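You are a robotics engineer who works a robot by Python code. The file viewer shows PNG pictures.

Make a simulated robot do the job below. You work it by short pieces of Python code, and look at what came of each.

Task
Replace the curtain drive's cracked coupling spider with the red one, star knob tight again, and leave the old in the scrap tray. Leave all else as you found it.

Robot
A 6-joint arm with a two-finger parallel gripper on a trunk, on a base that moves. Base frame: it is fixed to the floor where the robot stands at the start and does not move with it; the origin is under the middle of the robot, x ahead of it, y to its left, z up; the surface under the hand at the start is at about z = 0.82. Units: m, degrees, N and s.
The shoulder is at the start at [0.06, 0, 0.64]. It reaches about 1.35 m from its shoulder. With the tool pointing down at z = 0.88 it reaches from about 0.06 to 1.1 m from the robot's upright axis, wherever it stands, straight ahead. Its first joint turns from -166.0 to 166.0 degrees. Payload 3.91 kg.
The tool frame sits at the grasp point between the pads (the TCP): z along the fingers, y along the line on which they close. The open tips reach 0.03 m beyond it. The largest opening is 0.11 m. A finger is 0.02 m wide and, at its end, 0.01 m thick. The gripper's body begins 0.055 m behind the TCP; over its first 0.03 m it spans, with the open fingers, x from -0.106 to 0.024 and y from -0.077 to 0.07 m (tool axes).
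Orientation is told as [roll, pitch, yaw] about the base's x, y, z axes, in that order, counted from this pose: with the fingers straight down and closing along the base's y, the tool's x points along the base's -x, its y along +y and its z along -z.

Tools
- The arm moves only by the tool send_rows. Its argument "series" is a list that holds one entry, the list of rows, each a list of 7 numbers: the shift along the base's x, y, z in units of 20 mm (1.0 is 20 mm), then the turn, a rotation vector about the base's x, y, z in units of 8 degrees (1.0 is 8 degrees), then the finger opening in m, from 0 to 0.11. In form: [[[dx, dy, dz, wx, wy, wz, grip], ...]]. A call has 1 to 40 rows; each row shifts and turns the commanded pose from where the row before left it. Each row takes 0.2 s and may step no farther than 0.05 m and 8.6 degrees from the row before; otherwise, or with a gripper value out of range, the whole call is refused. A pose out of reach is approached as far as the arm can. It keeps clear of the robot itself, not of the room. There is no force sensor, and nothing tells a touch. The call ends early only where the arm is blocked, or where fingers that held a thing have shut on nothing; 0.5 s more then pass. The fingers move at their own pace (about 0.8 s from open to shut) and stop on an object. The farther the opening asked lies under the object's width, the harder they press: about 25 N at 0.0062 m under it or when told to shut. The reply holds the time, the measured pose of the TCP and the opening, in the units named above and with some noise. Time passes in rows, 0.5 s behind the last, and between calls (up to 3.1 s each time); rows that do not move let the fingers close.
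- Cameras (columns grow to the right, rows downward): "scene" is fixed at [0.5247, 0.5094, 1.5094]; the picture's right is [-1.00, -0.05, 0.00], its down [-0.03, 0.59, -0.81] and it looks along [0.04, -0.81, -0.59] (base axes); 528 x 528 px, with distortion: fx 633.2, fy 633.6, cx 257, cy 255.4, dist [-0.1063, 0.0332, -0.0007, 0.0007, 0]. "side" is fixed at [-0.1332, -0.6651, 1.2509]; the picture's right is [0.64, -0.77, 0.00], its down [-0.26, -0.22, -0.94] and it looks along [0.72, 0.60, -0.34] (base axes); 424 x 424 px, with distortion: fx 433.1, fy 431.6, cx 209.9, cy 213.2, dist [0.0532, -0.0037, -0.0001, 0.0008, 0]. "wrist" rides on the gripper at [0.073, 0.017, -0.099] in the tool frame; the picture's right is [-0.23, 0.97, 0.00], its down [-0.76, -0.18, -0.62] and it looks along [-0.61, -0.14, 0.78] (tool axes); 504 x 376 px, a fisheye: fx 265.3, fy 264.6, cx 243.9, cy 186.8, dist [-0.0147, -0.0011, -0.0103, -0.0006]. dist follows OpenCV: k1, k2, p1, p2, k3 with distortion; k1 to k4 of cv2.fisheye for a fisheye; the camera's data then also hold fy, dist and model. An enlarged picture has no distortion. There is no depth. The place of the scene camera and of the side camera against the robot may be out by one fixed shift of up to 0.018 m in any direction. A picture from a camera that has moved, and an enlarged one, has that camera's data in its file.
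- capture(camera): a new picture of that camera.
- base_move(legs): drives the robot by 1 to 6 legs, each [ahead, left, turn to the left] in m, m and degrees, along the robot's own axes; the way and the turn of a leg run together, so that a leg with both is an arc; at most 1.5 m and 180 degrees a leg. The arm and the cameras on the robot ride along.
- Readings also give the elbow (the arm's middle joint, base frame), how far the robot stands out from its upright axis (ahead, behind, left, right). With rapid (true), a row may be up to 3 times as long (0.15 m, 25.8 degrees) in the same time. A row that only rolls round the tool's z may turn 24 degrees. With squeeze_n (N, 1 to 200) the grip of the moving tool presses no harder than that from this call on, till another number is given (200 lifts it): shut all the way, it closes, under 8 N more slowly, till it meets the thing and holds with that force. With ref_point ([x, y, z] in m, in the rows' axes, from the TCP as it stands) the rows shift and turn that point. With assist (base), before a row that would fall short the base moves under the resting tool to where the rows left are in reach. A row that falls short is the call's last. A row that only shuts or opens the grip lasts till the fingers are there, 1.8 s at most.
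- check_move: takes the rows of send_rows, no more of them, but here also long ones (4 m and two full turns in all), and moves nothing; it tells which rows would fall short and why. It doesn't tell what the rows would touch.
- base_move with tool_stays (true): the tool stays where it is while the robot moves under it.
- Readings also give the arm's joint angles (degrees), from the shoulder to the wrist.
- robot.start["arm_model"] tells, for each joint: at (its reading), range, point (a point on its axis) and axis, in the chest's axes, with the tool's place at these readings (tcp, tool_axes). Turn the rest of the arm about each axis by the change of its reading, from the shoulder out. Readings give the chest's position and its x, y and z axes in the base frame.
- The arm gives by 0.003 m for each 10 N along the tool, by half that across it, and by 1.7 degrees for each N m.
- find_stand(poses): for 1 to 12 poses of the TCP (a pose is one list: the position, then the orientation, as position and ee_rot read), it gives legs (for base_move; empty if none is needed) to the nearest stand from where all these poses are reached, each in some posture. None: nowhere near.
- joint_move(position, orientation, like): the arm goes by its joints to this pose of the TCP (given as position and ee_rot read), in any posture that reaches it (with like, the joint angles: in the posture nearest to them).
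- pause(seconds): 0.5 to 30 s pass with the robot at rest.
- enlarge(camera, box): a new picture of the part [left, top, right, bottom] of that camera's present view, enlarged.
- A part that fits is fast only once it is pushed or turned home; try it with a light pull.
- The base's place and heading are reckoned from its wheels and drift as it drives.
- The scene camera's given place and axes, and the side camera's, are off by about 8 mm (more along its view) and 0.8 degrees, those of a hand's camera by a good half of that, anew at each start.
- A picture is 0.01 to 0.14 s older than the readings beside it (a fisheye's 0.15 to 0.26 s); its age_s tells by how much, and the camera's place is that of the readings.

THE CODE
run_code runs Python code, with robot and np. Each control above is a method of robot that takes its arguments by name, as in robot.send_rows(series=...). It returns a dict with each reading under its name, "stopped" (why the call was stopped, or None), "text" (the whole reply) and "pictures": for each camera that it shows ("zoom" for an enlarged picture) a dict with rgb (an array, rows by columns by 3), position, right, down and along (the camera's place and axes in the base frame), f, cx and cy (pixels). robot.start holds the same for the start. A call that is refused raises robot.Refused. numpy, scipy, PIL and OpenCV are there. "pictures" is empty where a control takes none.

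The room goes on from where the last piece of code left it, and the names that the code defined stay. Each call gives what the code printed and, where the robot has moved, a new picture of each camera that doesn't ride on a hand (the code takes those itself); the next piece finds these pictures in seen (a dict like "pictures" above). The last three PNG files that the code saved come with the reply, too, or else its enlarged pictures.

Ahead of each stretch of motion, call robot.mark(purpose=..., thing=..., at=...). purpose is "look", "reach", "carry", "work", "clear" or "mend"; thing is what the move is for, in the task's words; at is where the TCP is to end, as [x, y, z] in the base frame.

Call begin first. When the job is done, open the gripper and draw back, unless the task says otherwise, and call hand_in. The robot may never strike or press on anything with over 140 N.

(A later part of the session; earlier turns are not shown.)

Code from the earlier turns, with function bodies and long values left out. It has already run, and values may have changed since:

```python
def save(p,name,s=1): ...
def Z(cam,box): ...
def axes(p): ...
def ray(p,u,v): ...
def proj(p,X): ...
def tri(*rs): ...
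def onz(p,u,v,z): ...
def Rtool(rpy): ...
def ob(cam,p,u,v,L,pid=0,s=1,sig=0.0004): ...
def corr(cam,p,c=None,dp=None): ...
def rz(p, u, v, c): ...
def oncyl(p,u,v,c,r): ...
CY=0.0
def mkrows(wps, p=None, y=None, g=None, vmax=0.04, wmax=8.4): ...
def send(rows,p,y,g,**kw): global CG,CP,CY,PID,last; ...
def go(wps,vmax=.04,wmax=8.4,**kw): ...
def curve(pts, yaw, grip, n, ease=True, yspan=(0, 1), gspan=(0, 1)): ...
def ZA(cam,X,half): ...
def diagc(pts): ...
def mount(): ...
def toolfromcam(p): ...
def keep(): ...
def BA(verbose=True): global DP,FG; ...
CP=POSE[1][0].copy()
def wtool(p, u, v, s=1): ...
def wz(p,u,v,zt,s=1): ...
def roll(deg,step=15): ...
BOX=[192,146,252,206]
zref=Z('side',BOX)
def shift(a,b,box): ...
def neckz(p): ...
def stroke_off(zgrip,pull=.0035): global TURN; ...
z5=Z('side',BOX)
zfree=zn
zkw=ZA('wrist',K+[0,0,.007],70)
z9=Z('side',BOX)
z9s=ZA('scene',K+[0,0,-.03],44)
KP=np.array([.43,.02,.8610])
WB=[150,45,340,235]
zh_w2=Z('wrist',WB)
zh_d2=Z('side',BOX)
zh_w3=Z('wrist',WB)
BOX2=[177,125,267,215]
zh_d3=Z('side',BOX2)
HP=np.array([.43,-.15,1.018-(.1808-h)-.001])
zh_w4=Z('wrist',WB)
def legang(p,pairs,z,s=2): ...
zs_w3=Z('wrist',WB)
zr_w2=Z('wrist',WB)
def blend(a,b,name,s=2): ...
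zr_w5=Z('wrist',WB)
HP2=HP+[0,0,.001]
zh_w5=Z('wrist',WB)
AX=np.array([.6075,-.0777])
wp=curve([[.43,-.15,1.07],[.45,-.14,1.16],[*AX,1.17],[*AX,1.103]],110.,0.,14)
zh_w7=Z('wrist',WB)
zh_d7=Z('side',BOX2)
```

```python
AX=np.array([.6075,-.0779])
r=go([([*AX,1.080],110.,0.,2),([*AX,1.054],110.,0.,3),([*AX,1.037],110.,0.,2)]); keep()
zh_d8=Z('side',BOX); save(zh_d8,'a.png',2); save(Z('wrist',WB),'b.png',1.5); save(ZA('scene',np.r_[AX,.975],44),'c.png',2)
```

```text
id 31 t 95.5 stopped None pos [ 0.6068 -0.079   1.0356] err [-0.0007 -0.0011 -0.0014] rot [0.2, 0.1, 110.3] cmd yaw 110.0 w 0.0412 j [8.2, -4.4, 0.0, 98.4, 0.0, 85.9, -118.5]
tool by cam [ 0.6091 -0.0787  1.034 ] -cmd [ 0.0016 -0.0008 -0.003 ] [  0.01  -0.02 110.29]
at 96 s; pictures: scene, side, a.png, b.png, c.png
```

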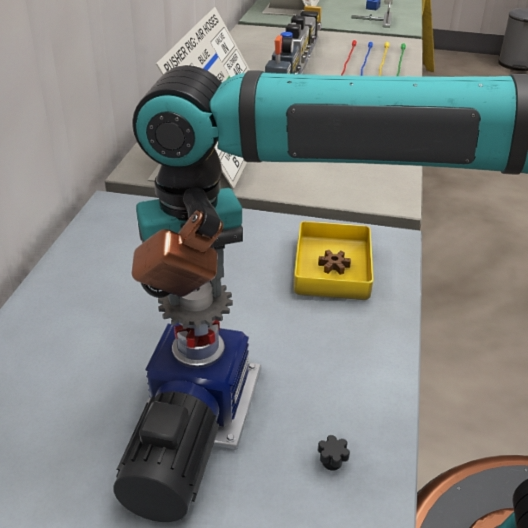

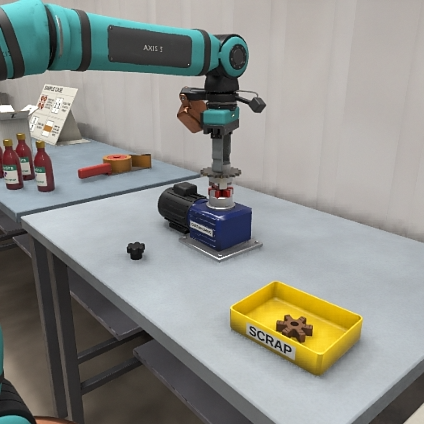

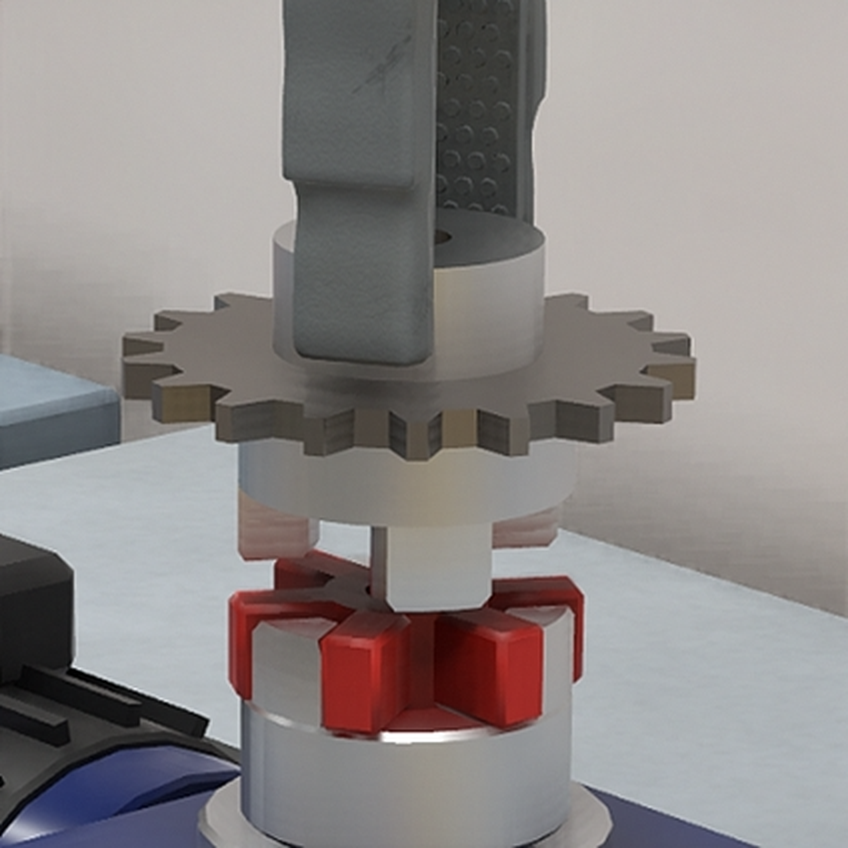

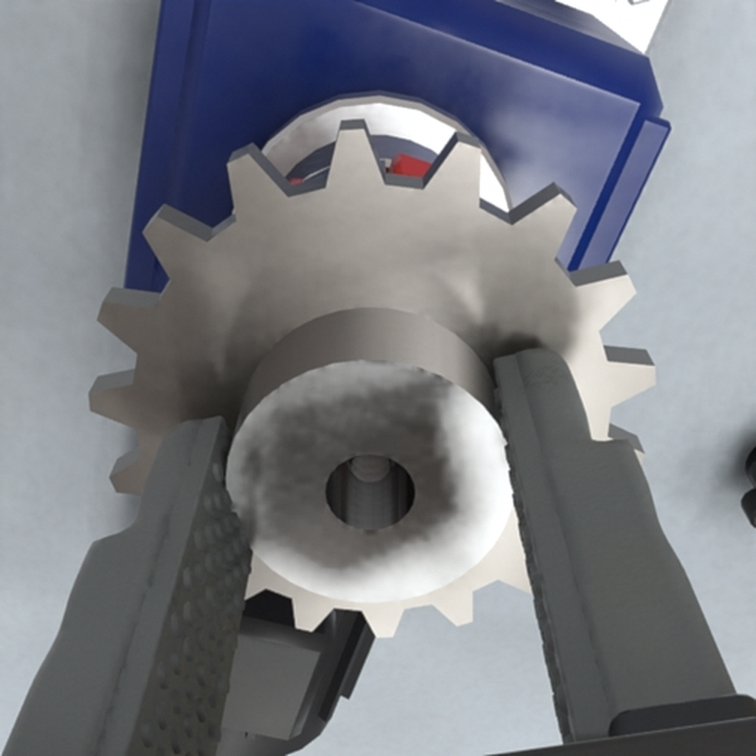

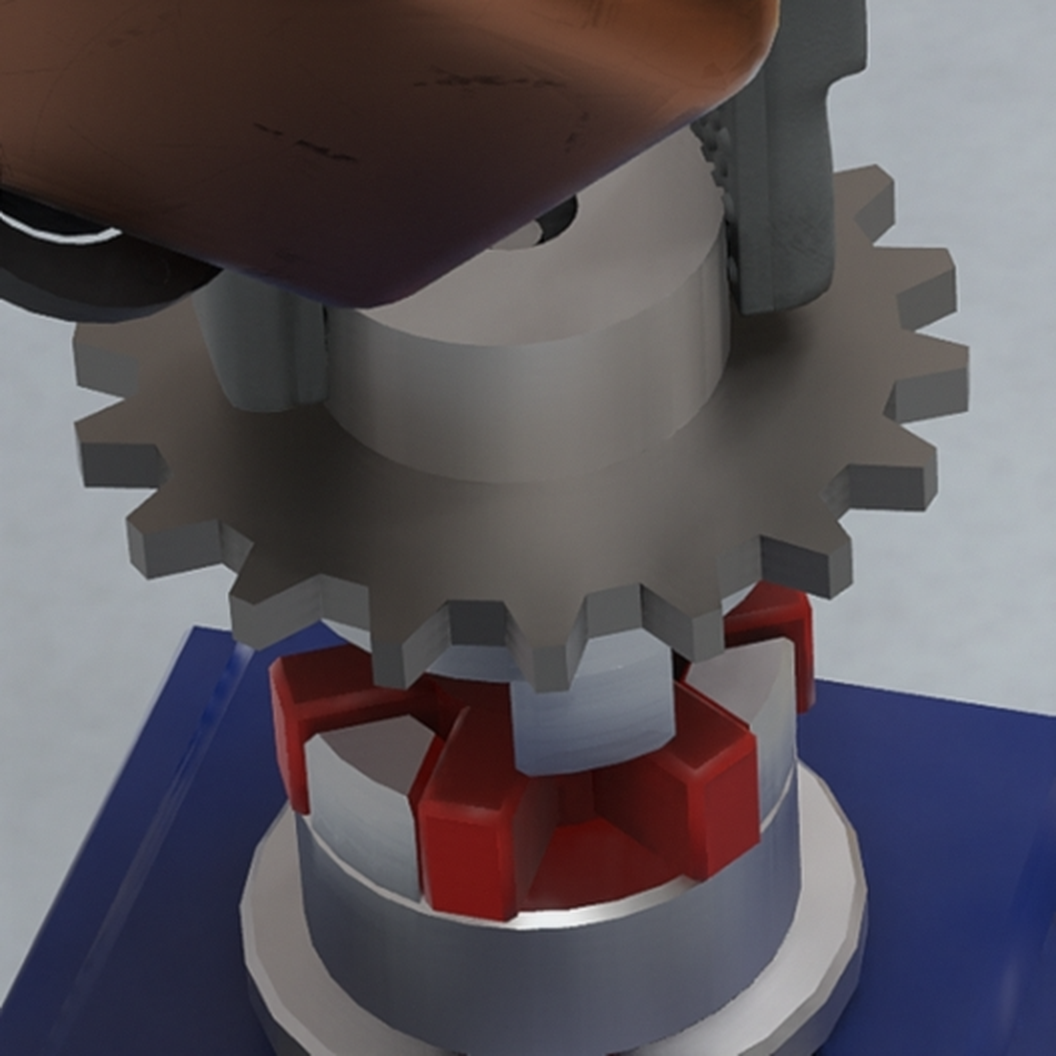

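```python
AX=np.array([.6075,-.0781])
r=go([([*AX,1.029],110.,0.,2),([*AX,1.016],110.,0.,3)]); keep()
zh_d9=Z('side',BOX); blend(zh_d2,zh_d9,'a.png'); print(shift(zh_d2,zh_d9,(60,250,350,290)))
save(ZA('scene',KP-[0,0,.02],44),'c.png',1.5)
```

```text
id 32 t 96.8 stopped None pos [ 0.6077 -0.0798  1.0163] err [ 0.0002 -0.0017  0.0003] rot [0.0, 0.1, 110.3] cmd yaw 110.0 w 0.0412 j [8.2, -4.4, 0.0, 100.3, 0.0, 83.9, -118.5]
tool by cam [ 0.6068 -0.079   1.0175] -cmd [-0.0007 -0.0009  0.0015] [ -0.1   -0.02 110.25]
(0.75, 0.5, 0.995)
at 97 s; pictures: scene, side, a.png, c.png
```

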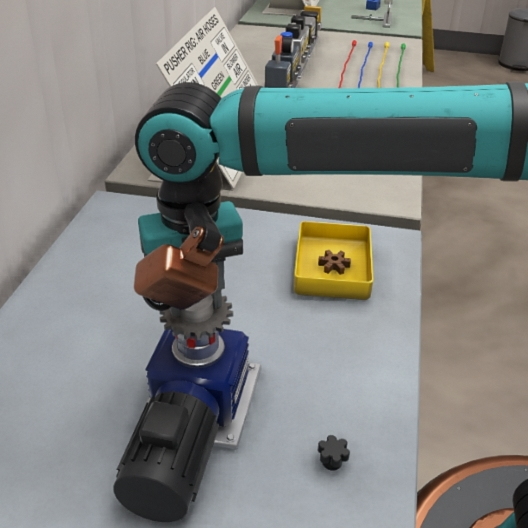

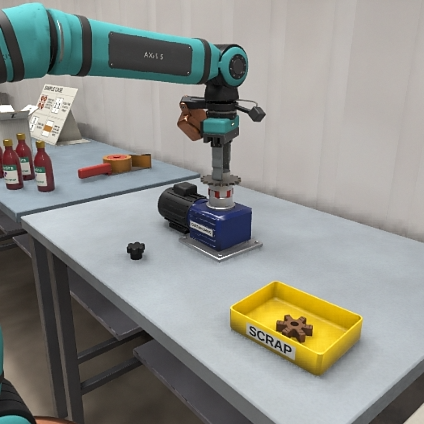

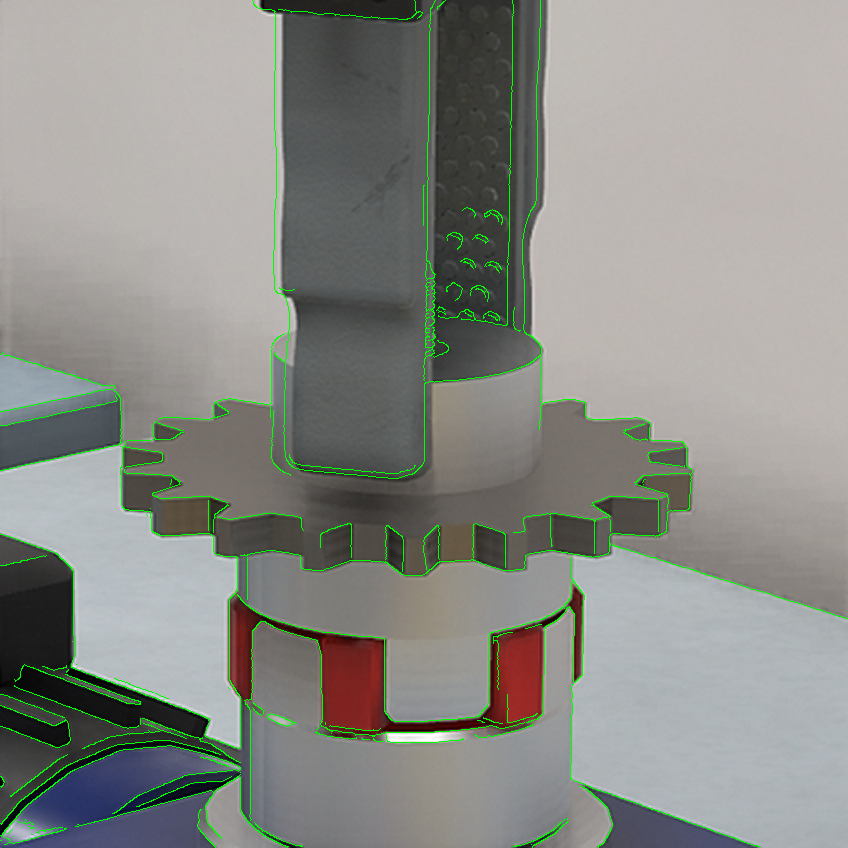

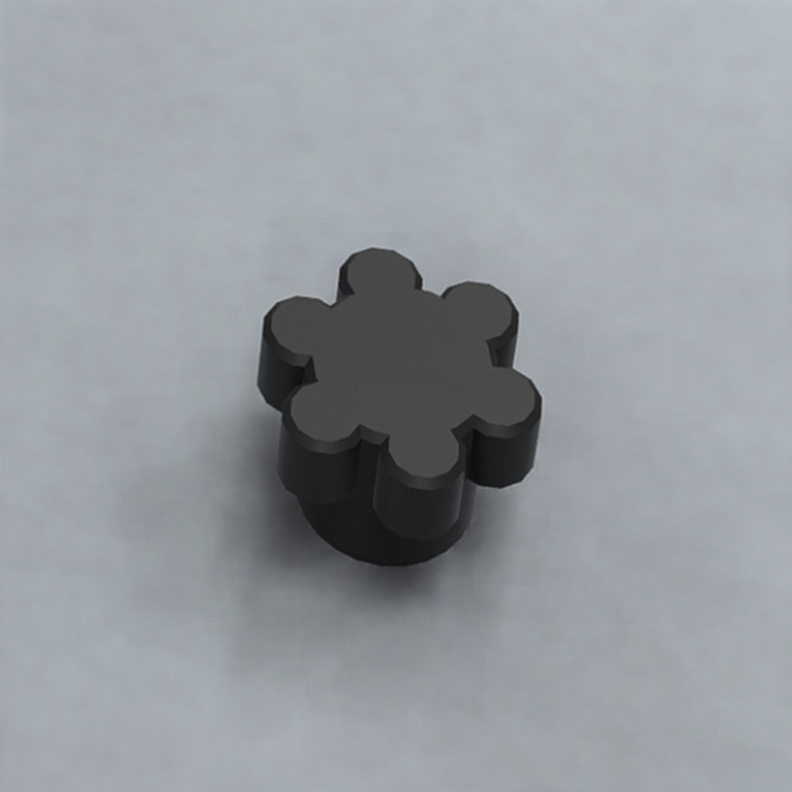

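```python
robot.mark(purpose='clear',thing='sprocket hub',at=[*map(float,AX),1.05])
r=go([(CP.copy(),CY,.060,1),([*AX,1.028],CY,.060,1),([*AX,1.052],CY,.060,1)])
KP2=np.array([.4293,.0206,.8638])
robot.mark(purpose='reach',thing='star knob',at=KP2.tolist())
wp=curve([[*AX,1.11],[.48,-.01,1.11],[KP2[0],KP2[1],1.06],KP2+[0,0,.035]],158.5,.058,12,yspan=(.1,.9))+[(KP2,158.5,.056,3)]
r=go(wp); keep()
WK=[175,90,315,230]
zk2=Z('wrist',WB); save(zk2,'a.png',2); save(ZA('side',KP-[0,0,.025],35),'b.png',2); zfin0=Z('side',BOX); blend(zref,zfin0,'c.png')
```

```text
id 33 t 98.2 stopped None pos [ 0.6065 -0.079   1.0503] err [-0.001  -0.0009 -0.0017] rot [0.1, 0.1, 110.3] cmd yaw 110.0 w 0.0602 j [8.2, -4.4, 0.0, 96.8, 0.1, 87.4, -118.5]
id 34 t 101.6 stopped None pos [0.4284 0.0213 0.8622] err [-0.0009  0.0007 -0.0016] rot [0.2, -0.1, 158.6] cmd yaw 158.5 w 0.0572 j [-3.3, -20.2, 0.0, 130.2, -0.1, 70.1, -155.3]
tool by cam [0.4286 0.0215 0.8621] -cmd [-0.0007  0.0009 -0.0017] [  0.03  -0.04 158.71]
at 102 s; pictures: scene, side, a.png, b.png, c.png
```

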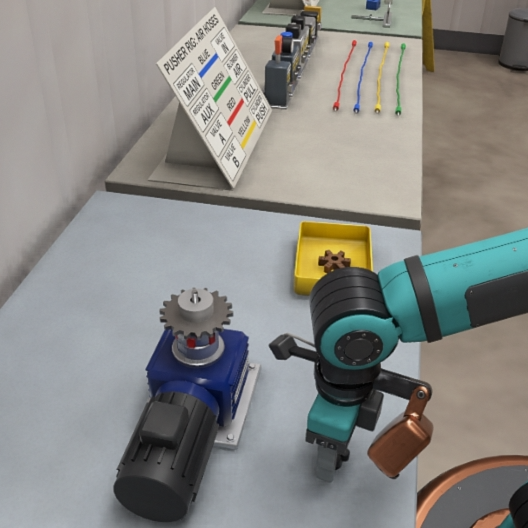

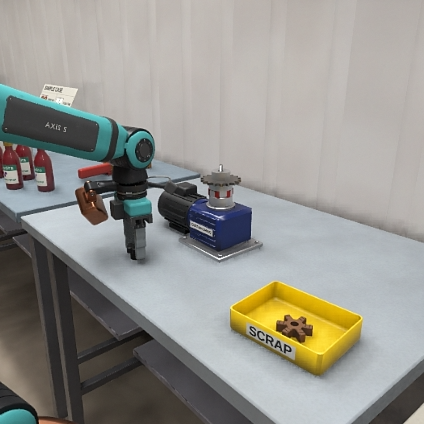

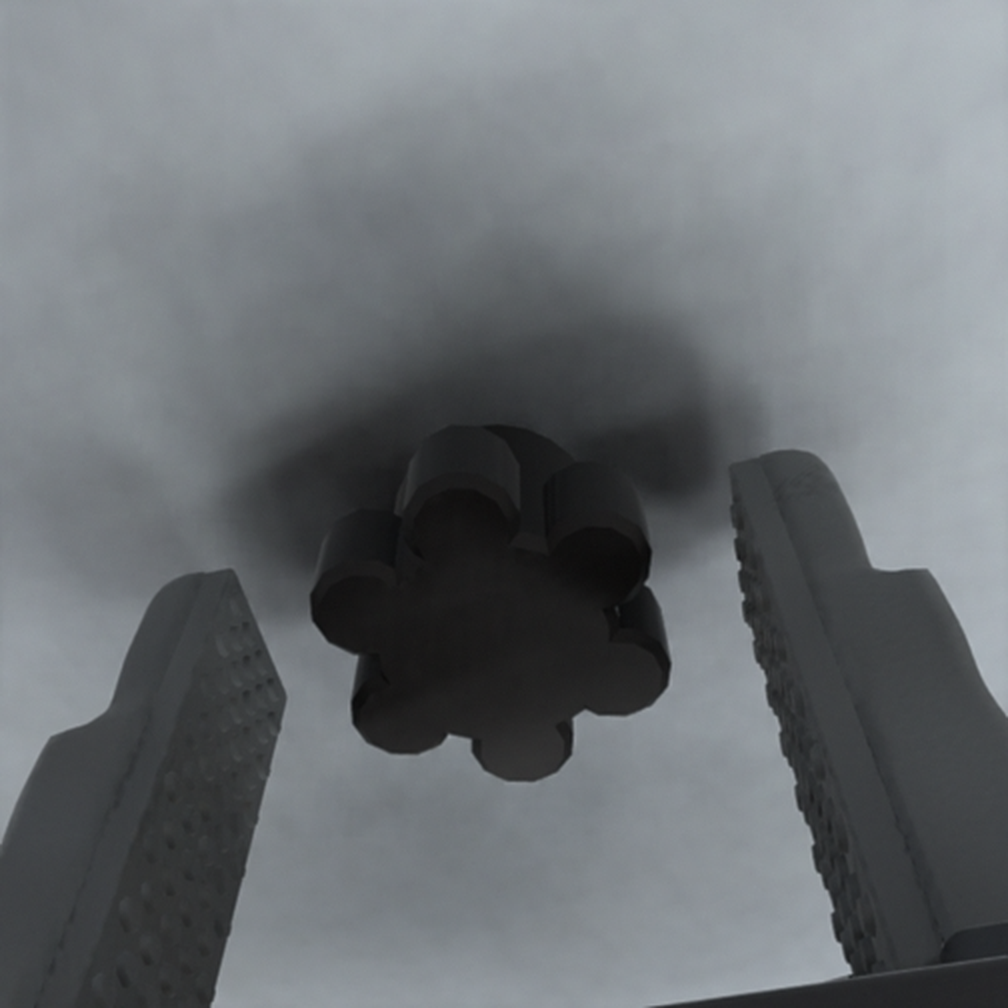

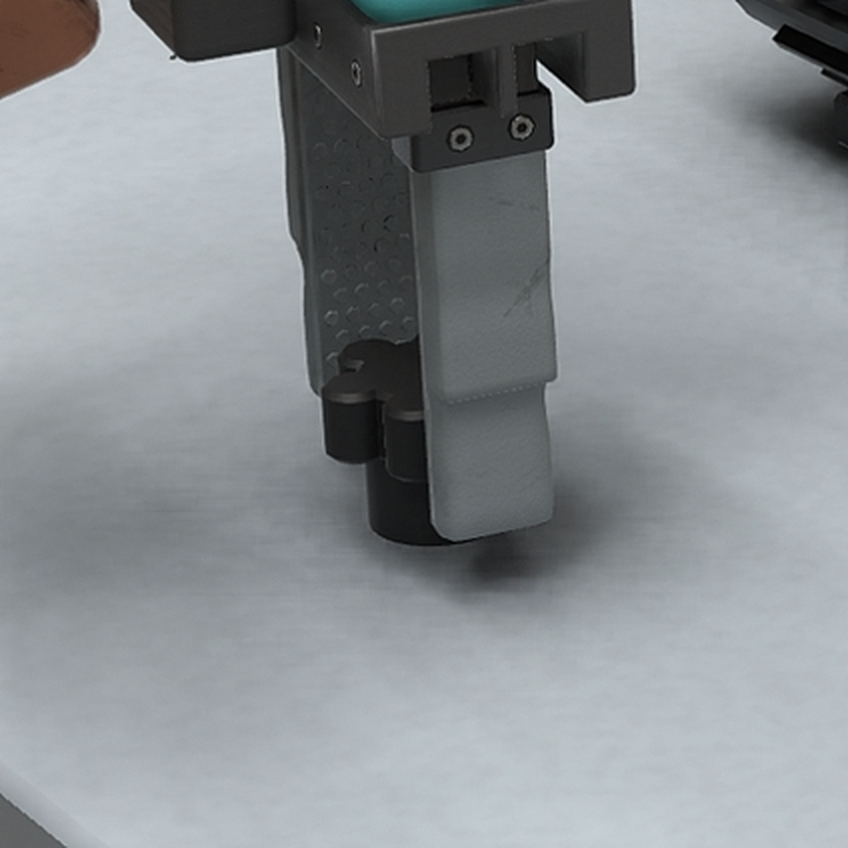

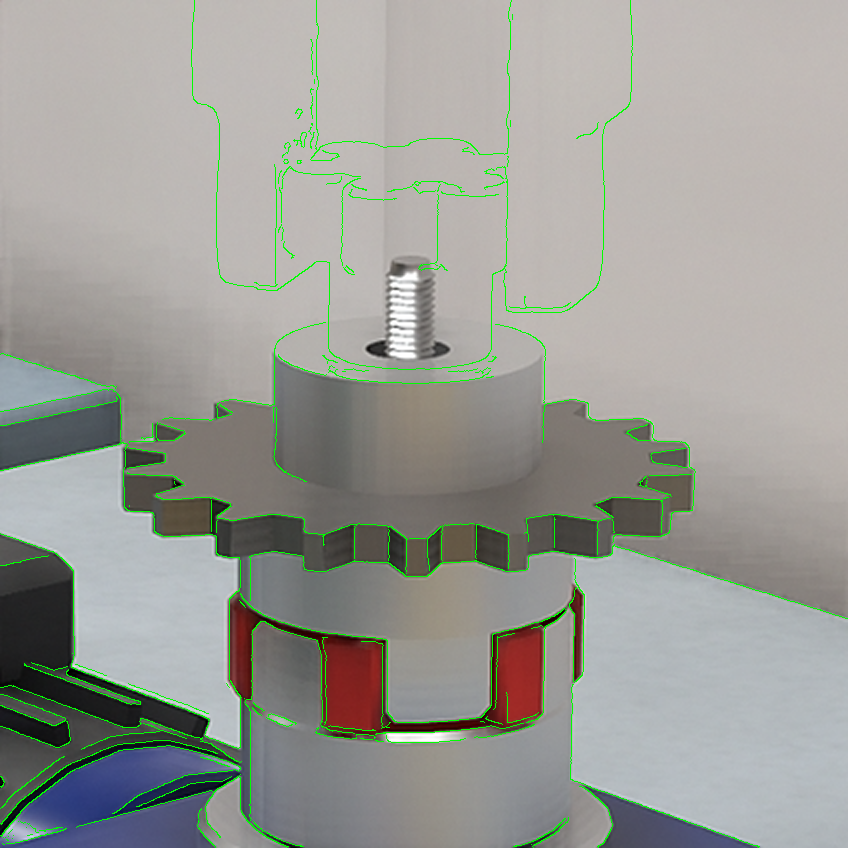

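```python
P=CP+[.0006,-.0009,0]
r=go([(P,CY,.048,1),(P,CY,0.,1)]); keep()
AX=np.array([.6073,-.0772])
robot.mark(purpose='carry',thing='star knob',at=[*map(float,AX),1.047])
wp=curve([[P[0],P[1],1.04],[.45,.01,1.125],[*AX,1.135],[*AX,1.0755]],158.5,0.,14)
r=go(wp); keep()
zk_d=Z('side',BOX); blend(z9,zk_d,'a.png')
def same(cam,ref,half):
    p=robot.capture(camera=cam)['pictures'][cam]; n=ref['rgb'].shape[0]
    q=dict(ref); q.update({k:p[k] for k in ('position','right','down','along')})
    o,d=ray(q,(n-1)/2,(n-1)/2); u,v=proj(p,o+d)[0]; best=None
    for du in (0,1):
        for dv in (0,1):
            z=Z(cam,[int(u)+du-half,int(v)+dv-half,int(u)+du+half,int(v)+dv+half]); e=abs(z['cx']-ref['cx'])+abs(z['cy']-ref['cy'])
            if best is None or e<best[0]: best=(e,z)
    print('match',best[0]); return best[1]
zk_s=same('scene',z9s,44); blend(z9s,zk_s,'b.png'); zk_w=same('wrist',zkw,70); blend(zkw,zk_w,'c.png')
print(shift(z9,zk_d,(155,62,255,95)),shift(z9s,zk_s,(270,60,360,185)))
```

```text
id 35 t 102.2 stopped None pos [0.4299 0.0191 0.863 ] err [ 0.     -0.0006 -0.0008] rot [0.2, -0.2, 158.6] cmd yaw 158.5 w 0.0366 j [-3.1, -20.1, 0.0, 130.1, -0.1, 70.2, -155.5]
tool by cam [0.4288 0.0204 0.8628] -cmd [-0.0011  0.0007 -0.001 ] [  0.18  -0.14 158.65]
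id 36 t 105.4 stopped None pos [ 0.6072 -0.0771  1.075 ] err [-0.0001  0.0001 -0.0005] rot [0.0, -0.1, 158.6] cmd yaw 158.5 w 0.0366 j [8.2, -4.3, 0.0, 94.2, 0.1, 89.9, -166.8]
tool by cam [ 0.6068 -0.0779  1.075 ] -cmd [-0.0005 -0.0007 -0.0005] [ -0.17   0.03 158.51]
match 0.0
match 7.5
(3.25, 0.25, 0.998) (-5.0, 1.25, 0.999)
at 105 s; pictures: scene, side, a.png, b.png, c.png
```

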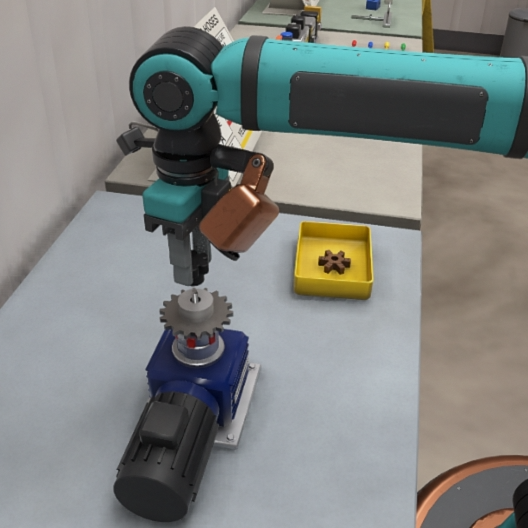

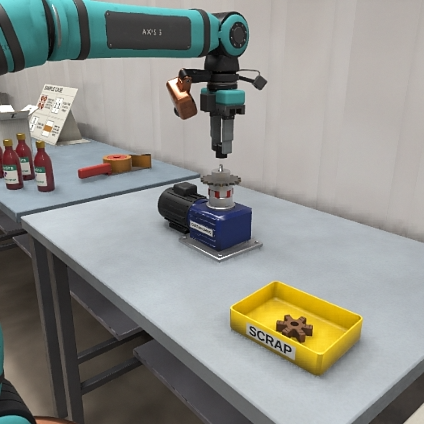

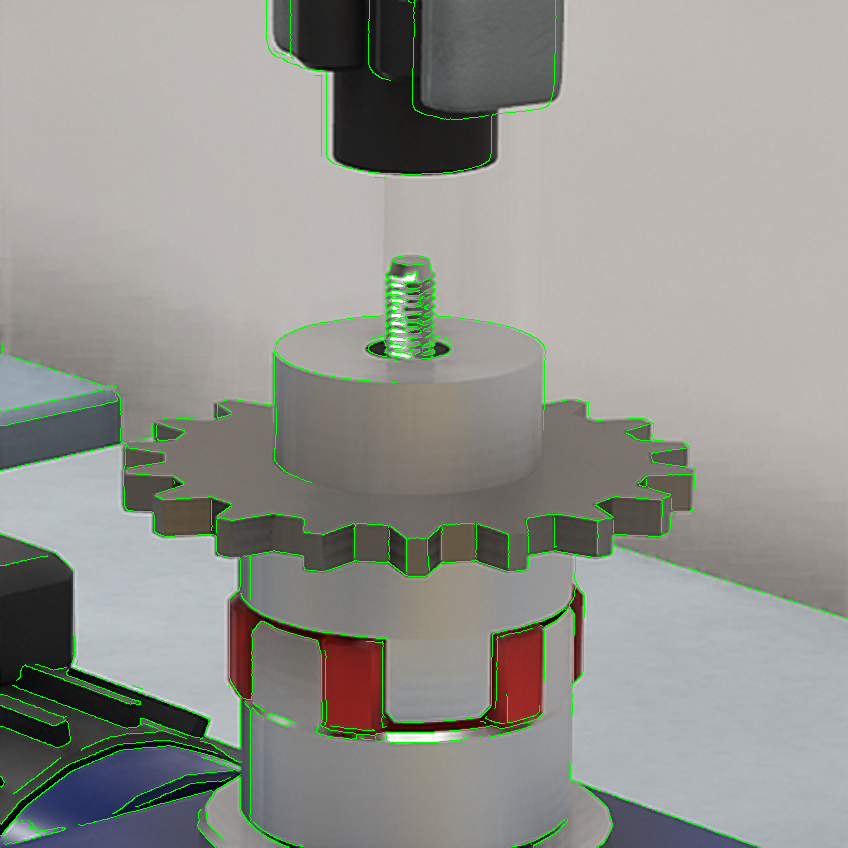

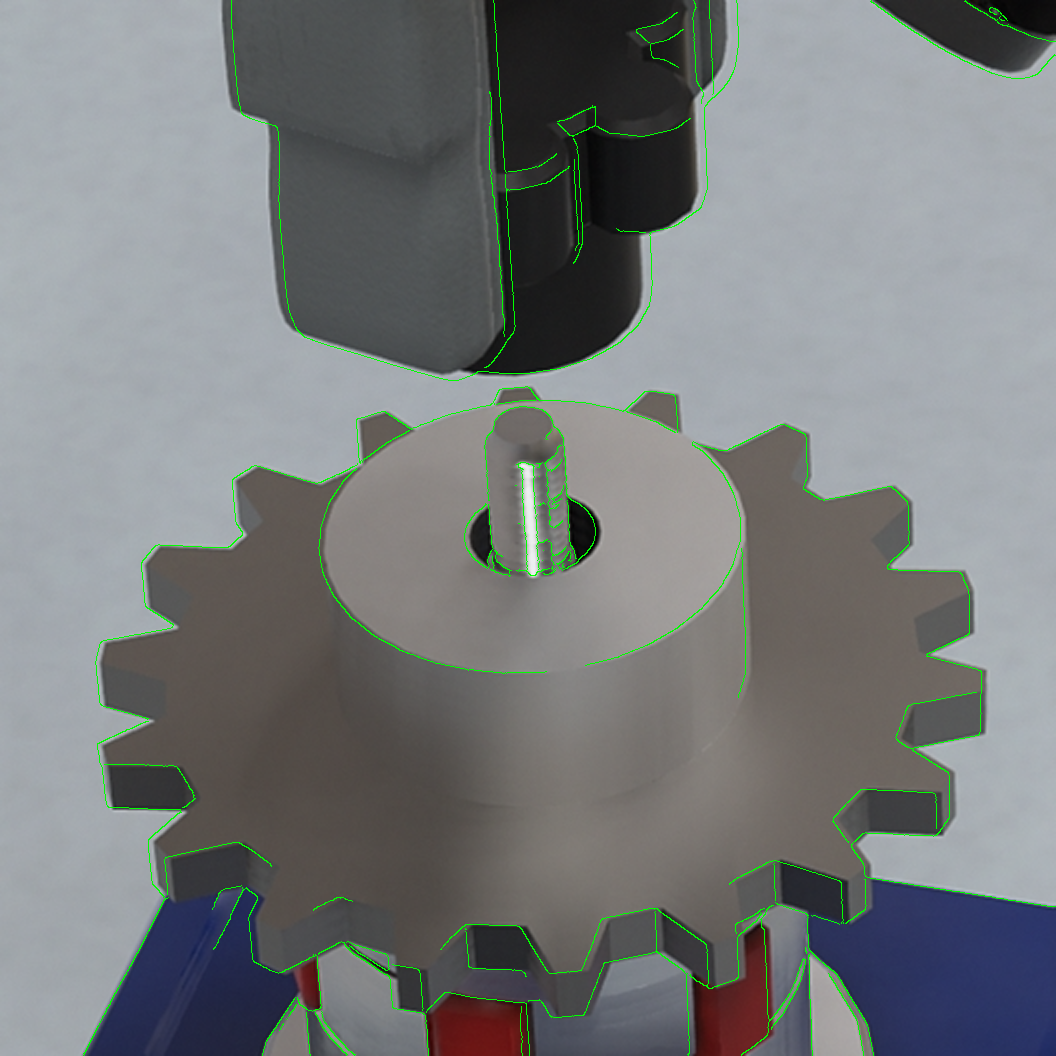

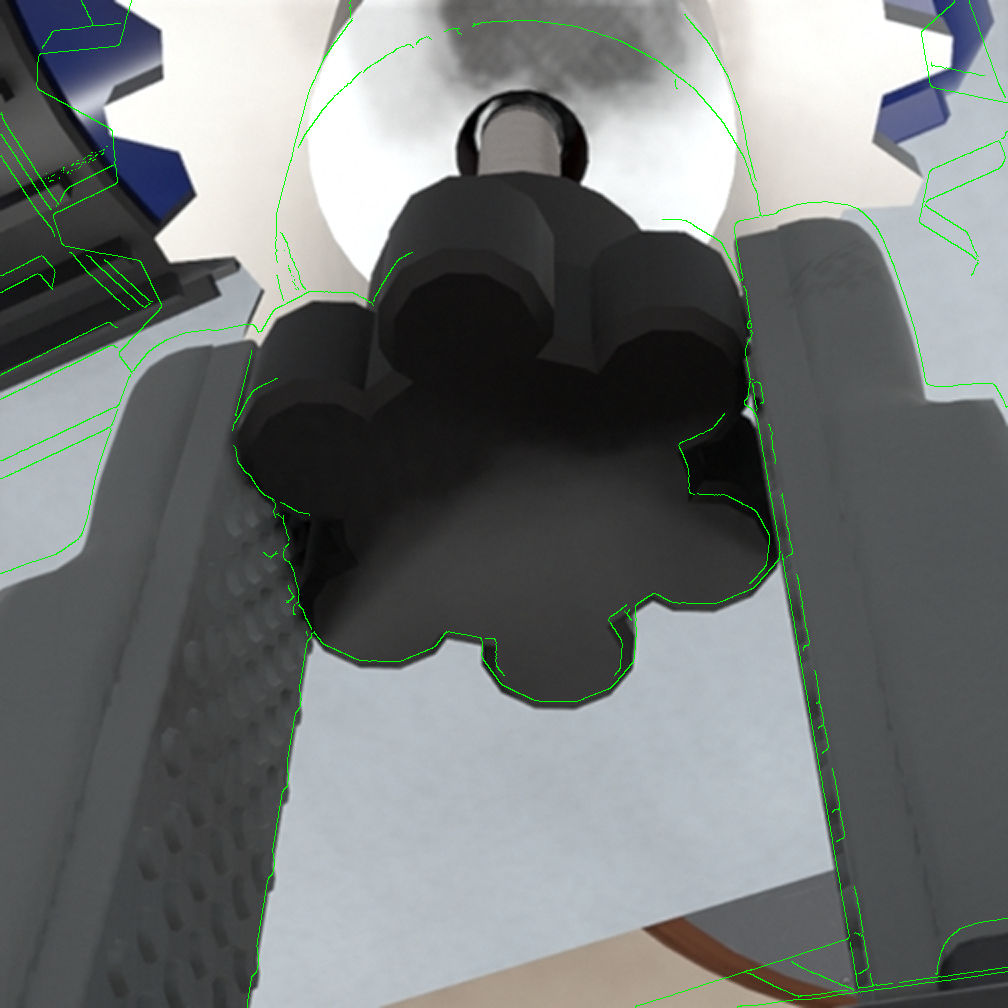

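```python
AX=np.array([.6064,-.0772])
r=go([([*AX,1.064],CY,0.,1),([*AX,1.0468],CY,0.,3)]); keep()
zt0=Z('side',BOX); print('vs free',shift(zfree,zt0,(146,50,200,112)),'vs z5 (618)',shift(z5,zt0,(146,66,200,128)))
save(zt0,'a.png',2)
s=shift(zfree,zt0,(146,50,200,112))
if 3<s[1]<14 and not last['stopped']:
    robot.mark(purpose='work',thing='star knob',at=[*map(float,AX),1.043])
    r=go([(CP.copy(),CY-10,0.,1),(CP.copy(),CY-330,0.,16)]); keep()
    zt1=Z('side',BOX); blend(zt0,zt1,'b.png'); print(shift(zt0,zt1,(160,150,250,172)))
```

```text
id 37 t 106.5 stopped None pos [ 0.607  -0.0773  1.049 ] err [ 0.0006 -0.0001  0.0022] rot [-0.1, -0.1, 158.7] cmd yaw 158.5 w 0.0366 j [8.1, -4.5, 0.0, 97.1, 0.1, 87.2, -166.8]
tool by cam [ 0.6087 -0.0771  1.049 ] -cmd [0.0023 0.0001 0.0022] [ -0.21   0.1  158.56]
vs free (1.5, 7.0, 0.982) vs z5 (618) (0.5, -8.75, 0.902)
id 38 t 110.3 stopped None pos [ 0.6069 -0.077   1.0478] err [0.0005 0.0002 0.001 ] rot [0.0, 0.0, -171.2] cmd yaw -171.5 w 0.0366 j [8.1, -4.4, 0.0, 97.2, 0.0, 87.1, 163.1]
tool by cam [ 0.6065 -0.0776  1.0471] -cmd [ 0.0001 -0.0004  0.0003] [   0.01    0.06 -171.24]
(0.0, 3.25, 0.938)
at 110 s; pictures: scene, side, a.png, b.png
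```

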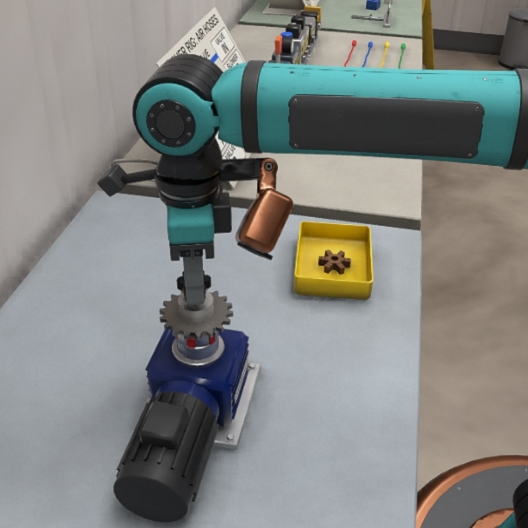

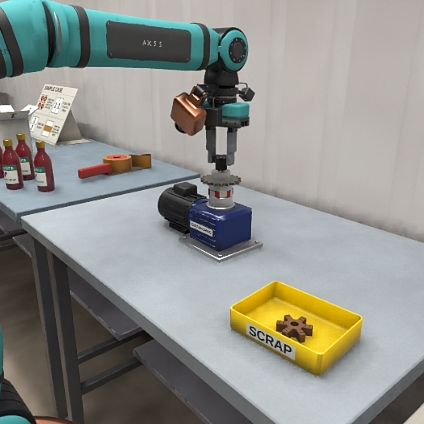

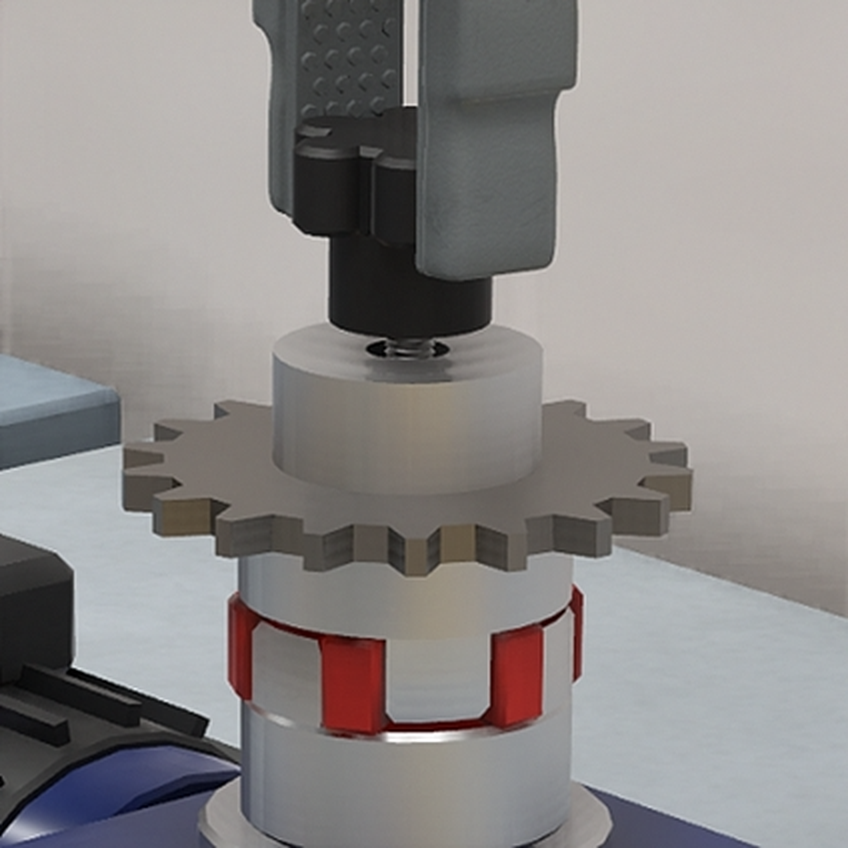

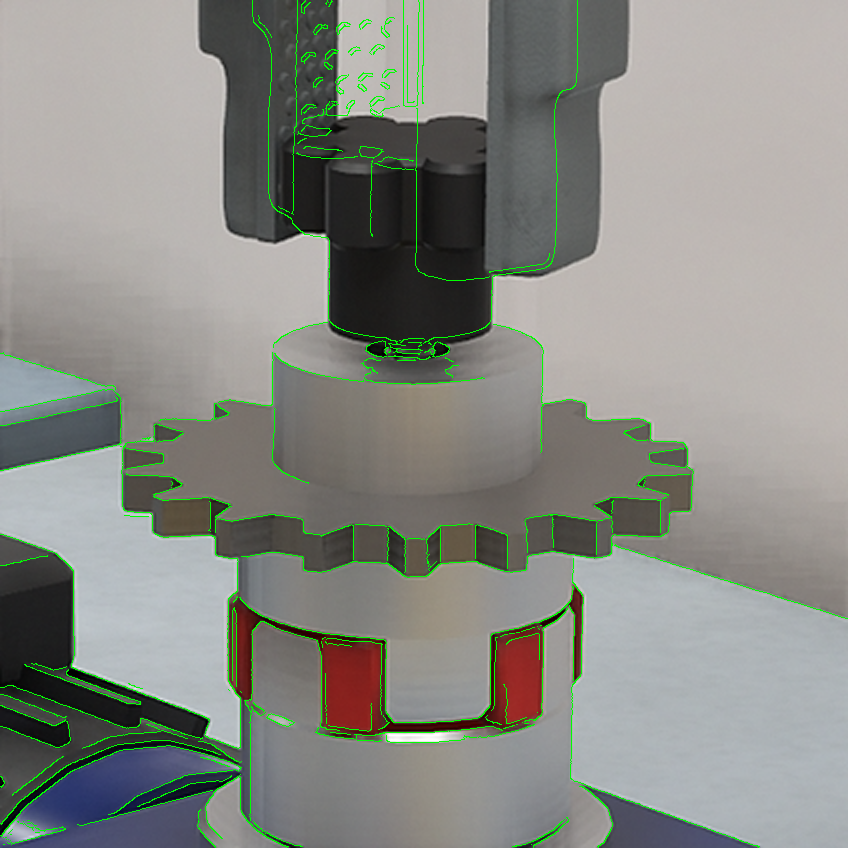

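```python
ON=330
def stroke_on(deg=300,n=14):
    global ON
    P=CP.copy(); y0=CY+300; P2=P-[0,0,.00105]
    go([(P,CY,.054,1),(P,y0,.054,13),(P,y0,0.,1),(P2,y0-8,0.,1),(P2,y0-deg,0.,n)])
    ON+=deg
prev=zt1
for i in range(3):
    stroke_on(); keep()
    zn=Z('side',BOX); s=shift(prev,zn,(168,55,238,130)); print(ON,s); prev=zn
    if last['stopped'] or not(2<s[1]<4.5) or s[2]<.85 or last['gripper_width']>.0375: break
save(zn,'a.png',2); blend(zref,zn,'b.png')
```

```text
id 39 t 117.7 stopped None pos [ 0.6056 -0.0771  1.0449] err [-0.0008  0.0001 -0.0009] rot [-0.1, 0.0, -171.2] cmd yaw -171.5 w 0.0366 j [8.2, -4.5, 0.0, 97.5, 0.1, 86.9, 163.1]
tool by cam [ 0.6064 -0.0787  1.0443] -cmd [ 0.     -0.0015 -0.0014] [  -0.07   -0.07 -171.23]
630 (-0.25, 3.25, 0.994)
id 40 t 125.0 stopped None pos [ 0.606  -0.0769  1.0445] err [-0.0004  0.0003 -0.0002] rot [0.1, 0.1, -171.0] cmd yaw -171.5 w 0.0366 j [8.1, -4.5, 0.0, 97.6, 0.0, 86.7, 162.9]
tool by cam [ 0.6063 -0.077   1.0435] -cmd [-0.0001  0.0002 -0.0012] [   0.04    0.12 -171.13]
930 (0.0, 3.25, 0.997)
id 41 t 132.3 stopped None pos [ 0.6081 -0.0779  1.0432] err [ 0.0017 -0.0007 -0.0005] rot [-0.2, 0.0, -171.2] cmd yaw -171.5 w 0.0366 j [8.1, -4.5, 0.0, 97.6, 0.1, 86.6, 163.1]
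tool by cam [ 0.6069 -0.0779  1.0438] -cmd [ 0.0005 -0.0007  0.0002] [  -0.03    0.08 -171.28]
1230 (0.25, 3.25, 0.998)
at 132 s; pictures: scene, side, a.png, b.png
```

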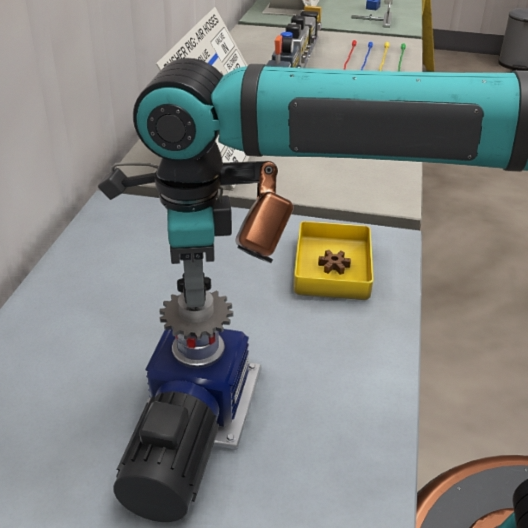

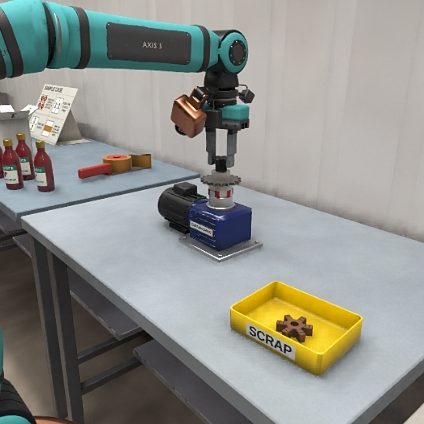

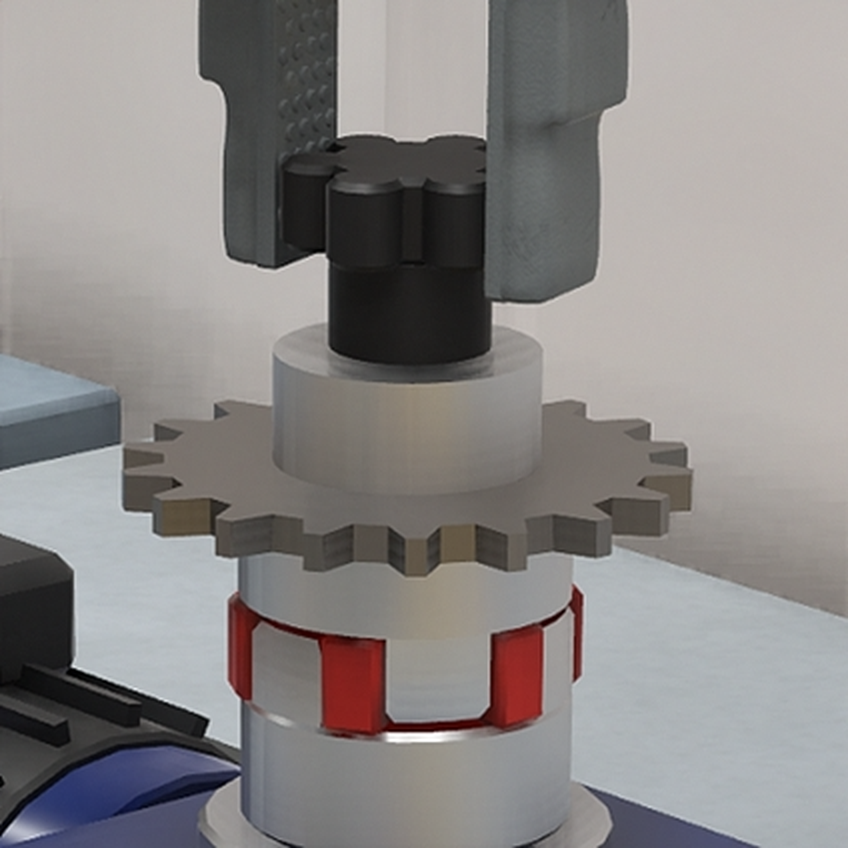

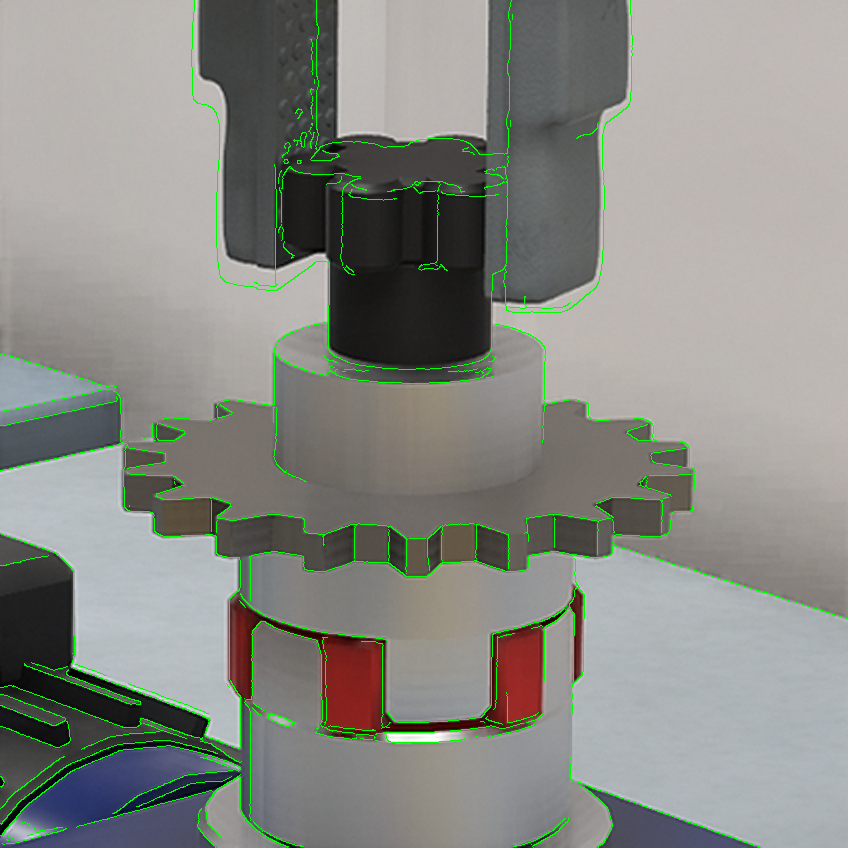

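```python
stroke_on(195,10); keep()
zw_a=Z('wrist',WB)
for i in range(10):
    lag=(last['ee_rot'][2]-CY+180)%360-180
    print('ON',ON,'lag',round(lag,2),'w',last['gripper_width'])
    if last['stopped'] or lag>1.3 or last['gripper_width']>.0373: break
    go([(CP.copy(),CY-10,0.,2)]); ON+=10
zn=Z('side',BOX); blend(zref,zn,'a.png'); zw_b=Z('wrist',WB); blend(zw_a,zw_b,'b.png')
```

```text
id 42 t 138.9 stopped None pos [ 0.6073 -0.0776  1.0433] err [ 0.0009 -0.0004  0.0007] rot [-0.3, 0.0, -66.2] cmd yaw -66.5 w 0.0366 j [8.0, -4.4, 0.0, 97.6, -0.2, 86.7, 58.3]
tool by cam [ 0.6083 -0.0769  1.042 ] -cmd [ 0.0019  0.0003 -0.0006] [ -0.25  -0.09 -66.23]
ON 1425 lag 0.3 w 0.0366
id 43 t 139.6 stopped None pos [ 0.6073 -0.0776  1.0433] err [ 0.0009 -0.0004  0.0007] rot [-0.2, -0.1, -75.9] cmd yaw -76.5 w 0.0366 j [8.0, -4.4, 0.0, 97.6, -0.2, 86.8, 67.8]
ON 1435 lag 0.6 w 0.0366
id 44 t 140.4 stopped None pos [ 0.6072 -0.0777  1.0433] err [ 0.0008 -0.0005  0.0007] rot [-0.2, -0.1, -86.0] cmd yaw -86.5 w 0.0366 j [8.0, -4.4, 0.0, 97.6, -0.2, 86.8, 78.0]
ON 1445 lag 0.5 w 0.0366
id 45 t 141.2 stopped None pos [ 0.6072 -0.0777  1.0433] err [ 0.0008 -0.0005  0.0007] rot [-0.1, -0.1, -95.7] cmd yaw -96.5 w 0.0366 j [8.0, -4.4, 0.0, 97.6, -0.1, 86.8, 87.7]
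ON 1455 lag 0.8 w 0.0366
id 46 t 142.1 stopped None pos [ 0.6071 -0.0776  1.0432] err [ 0.0007 -0.0004  0.0006] rot [-0.1, -0.1, -104.8] cmd yaw -106.5 w 0.0366 j [8.1, -4.4, 0.0, 97.7, -0.1, 86.7, 97.0]
ON 1465 lag 1.7 w 0.0366
at 142 s; pictures: scene, side, a.png, b.png
```

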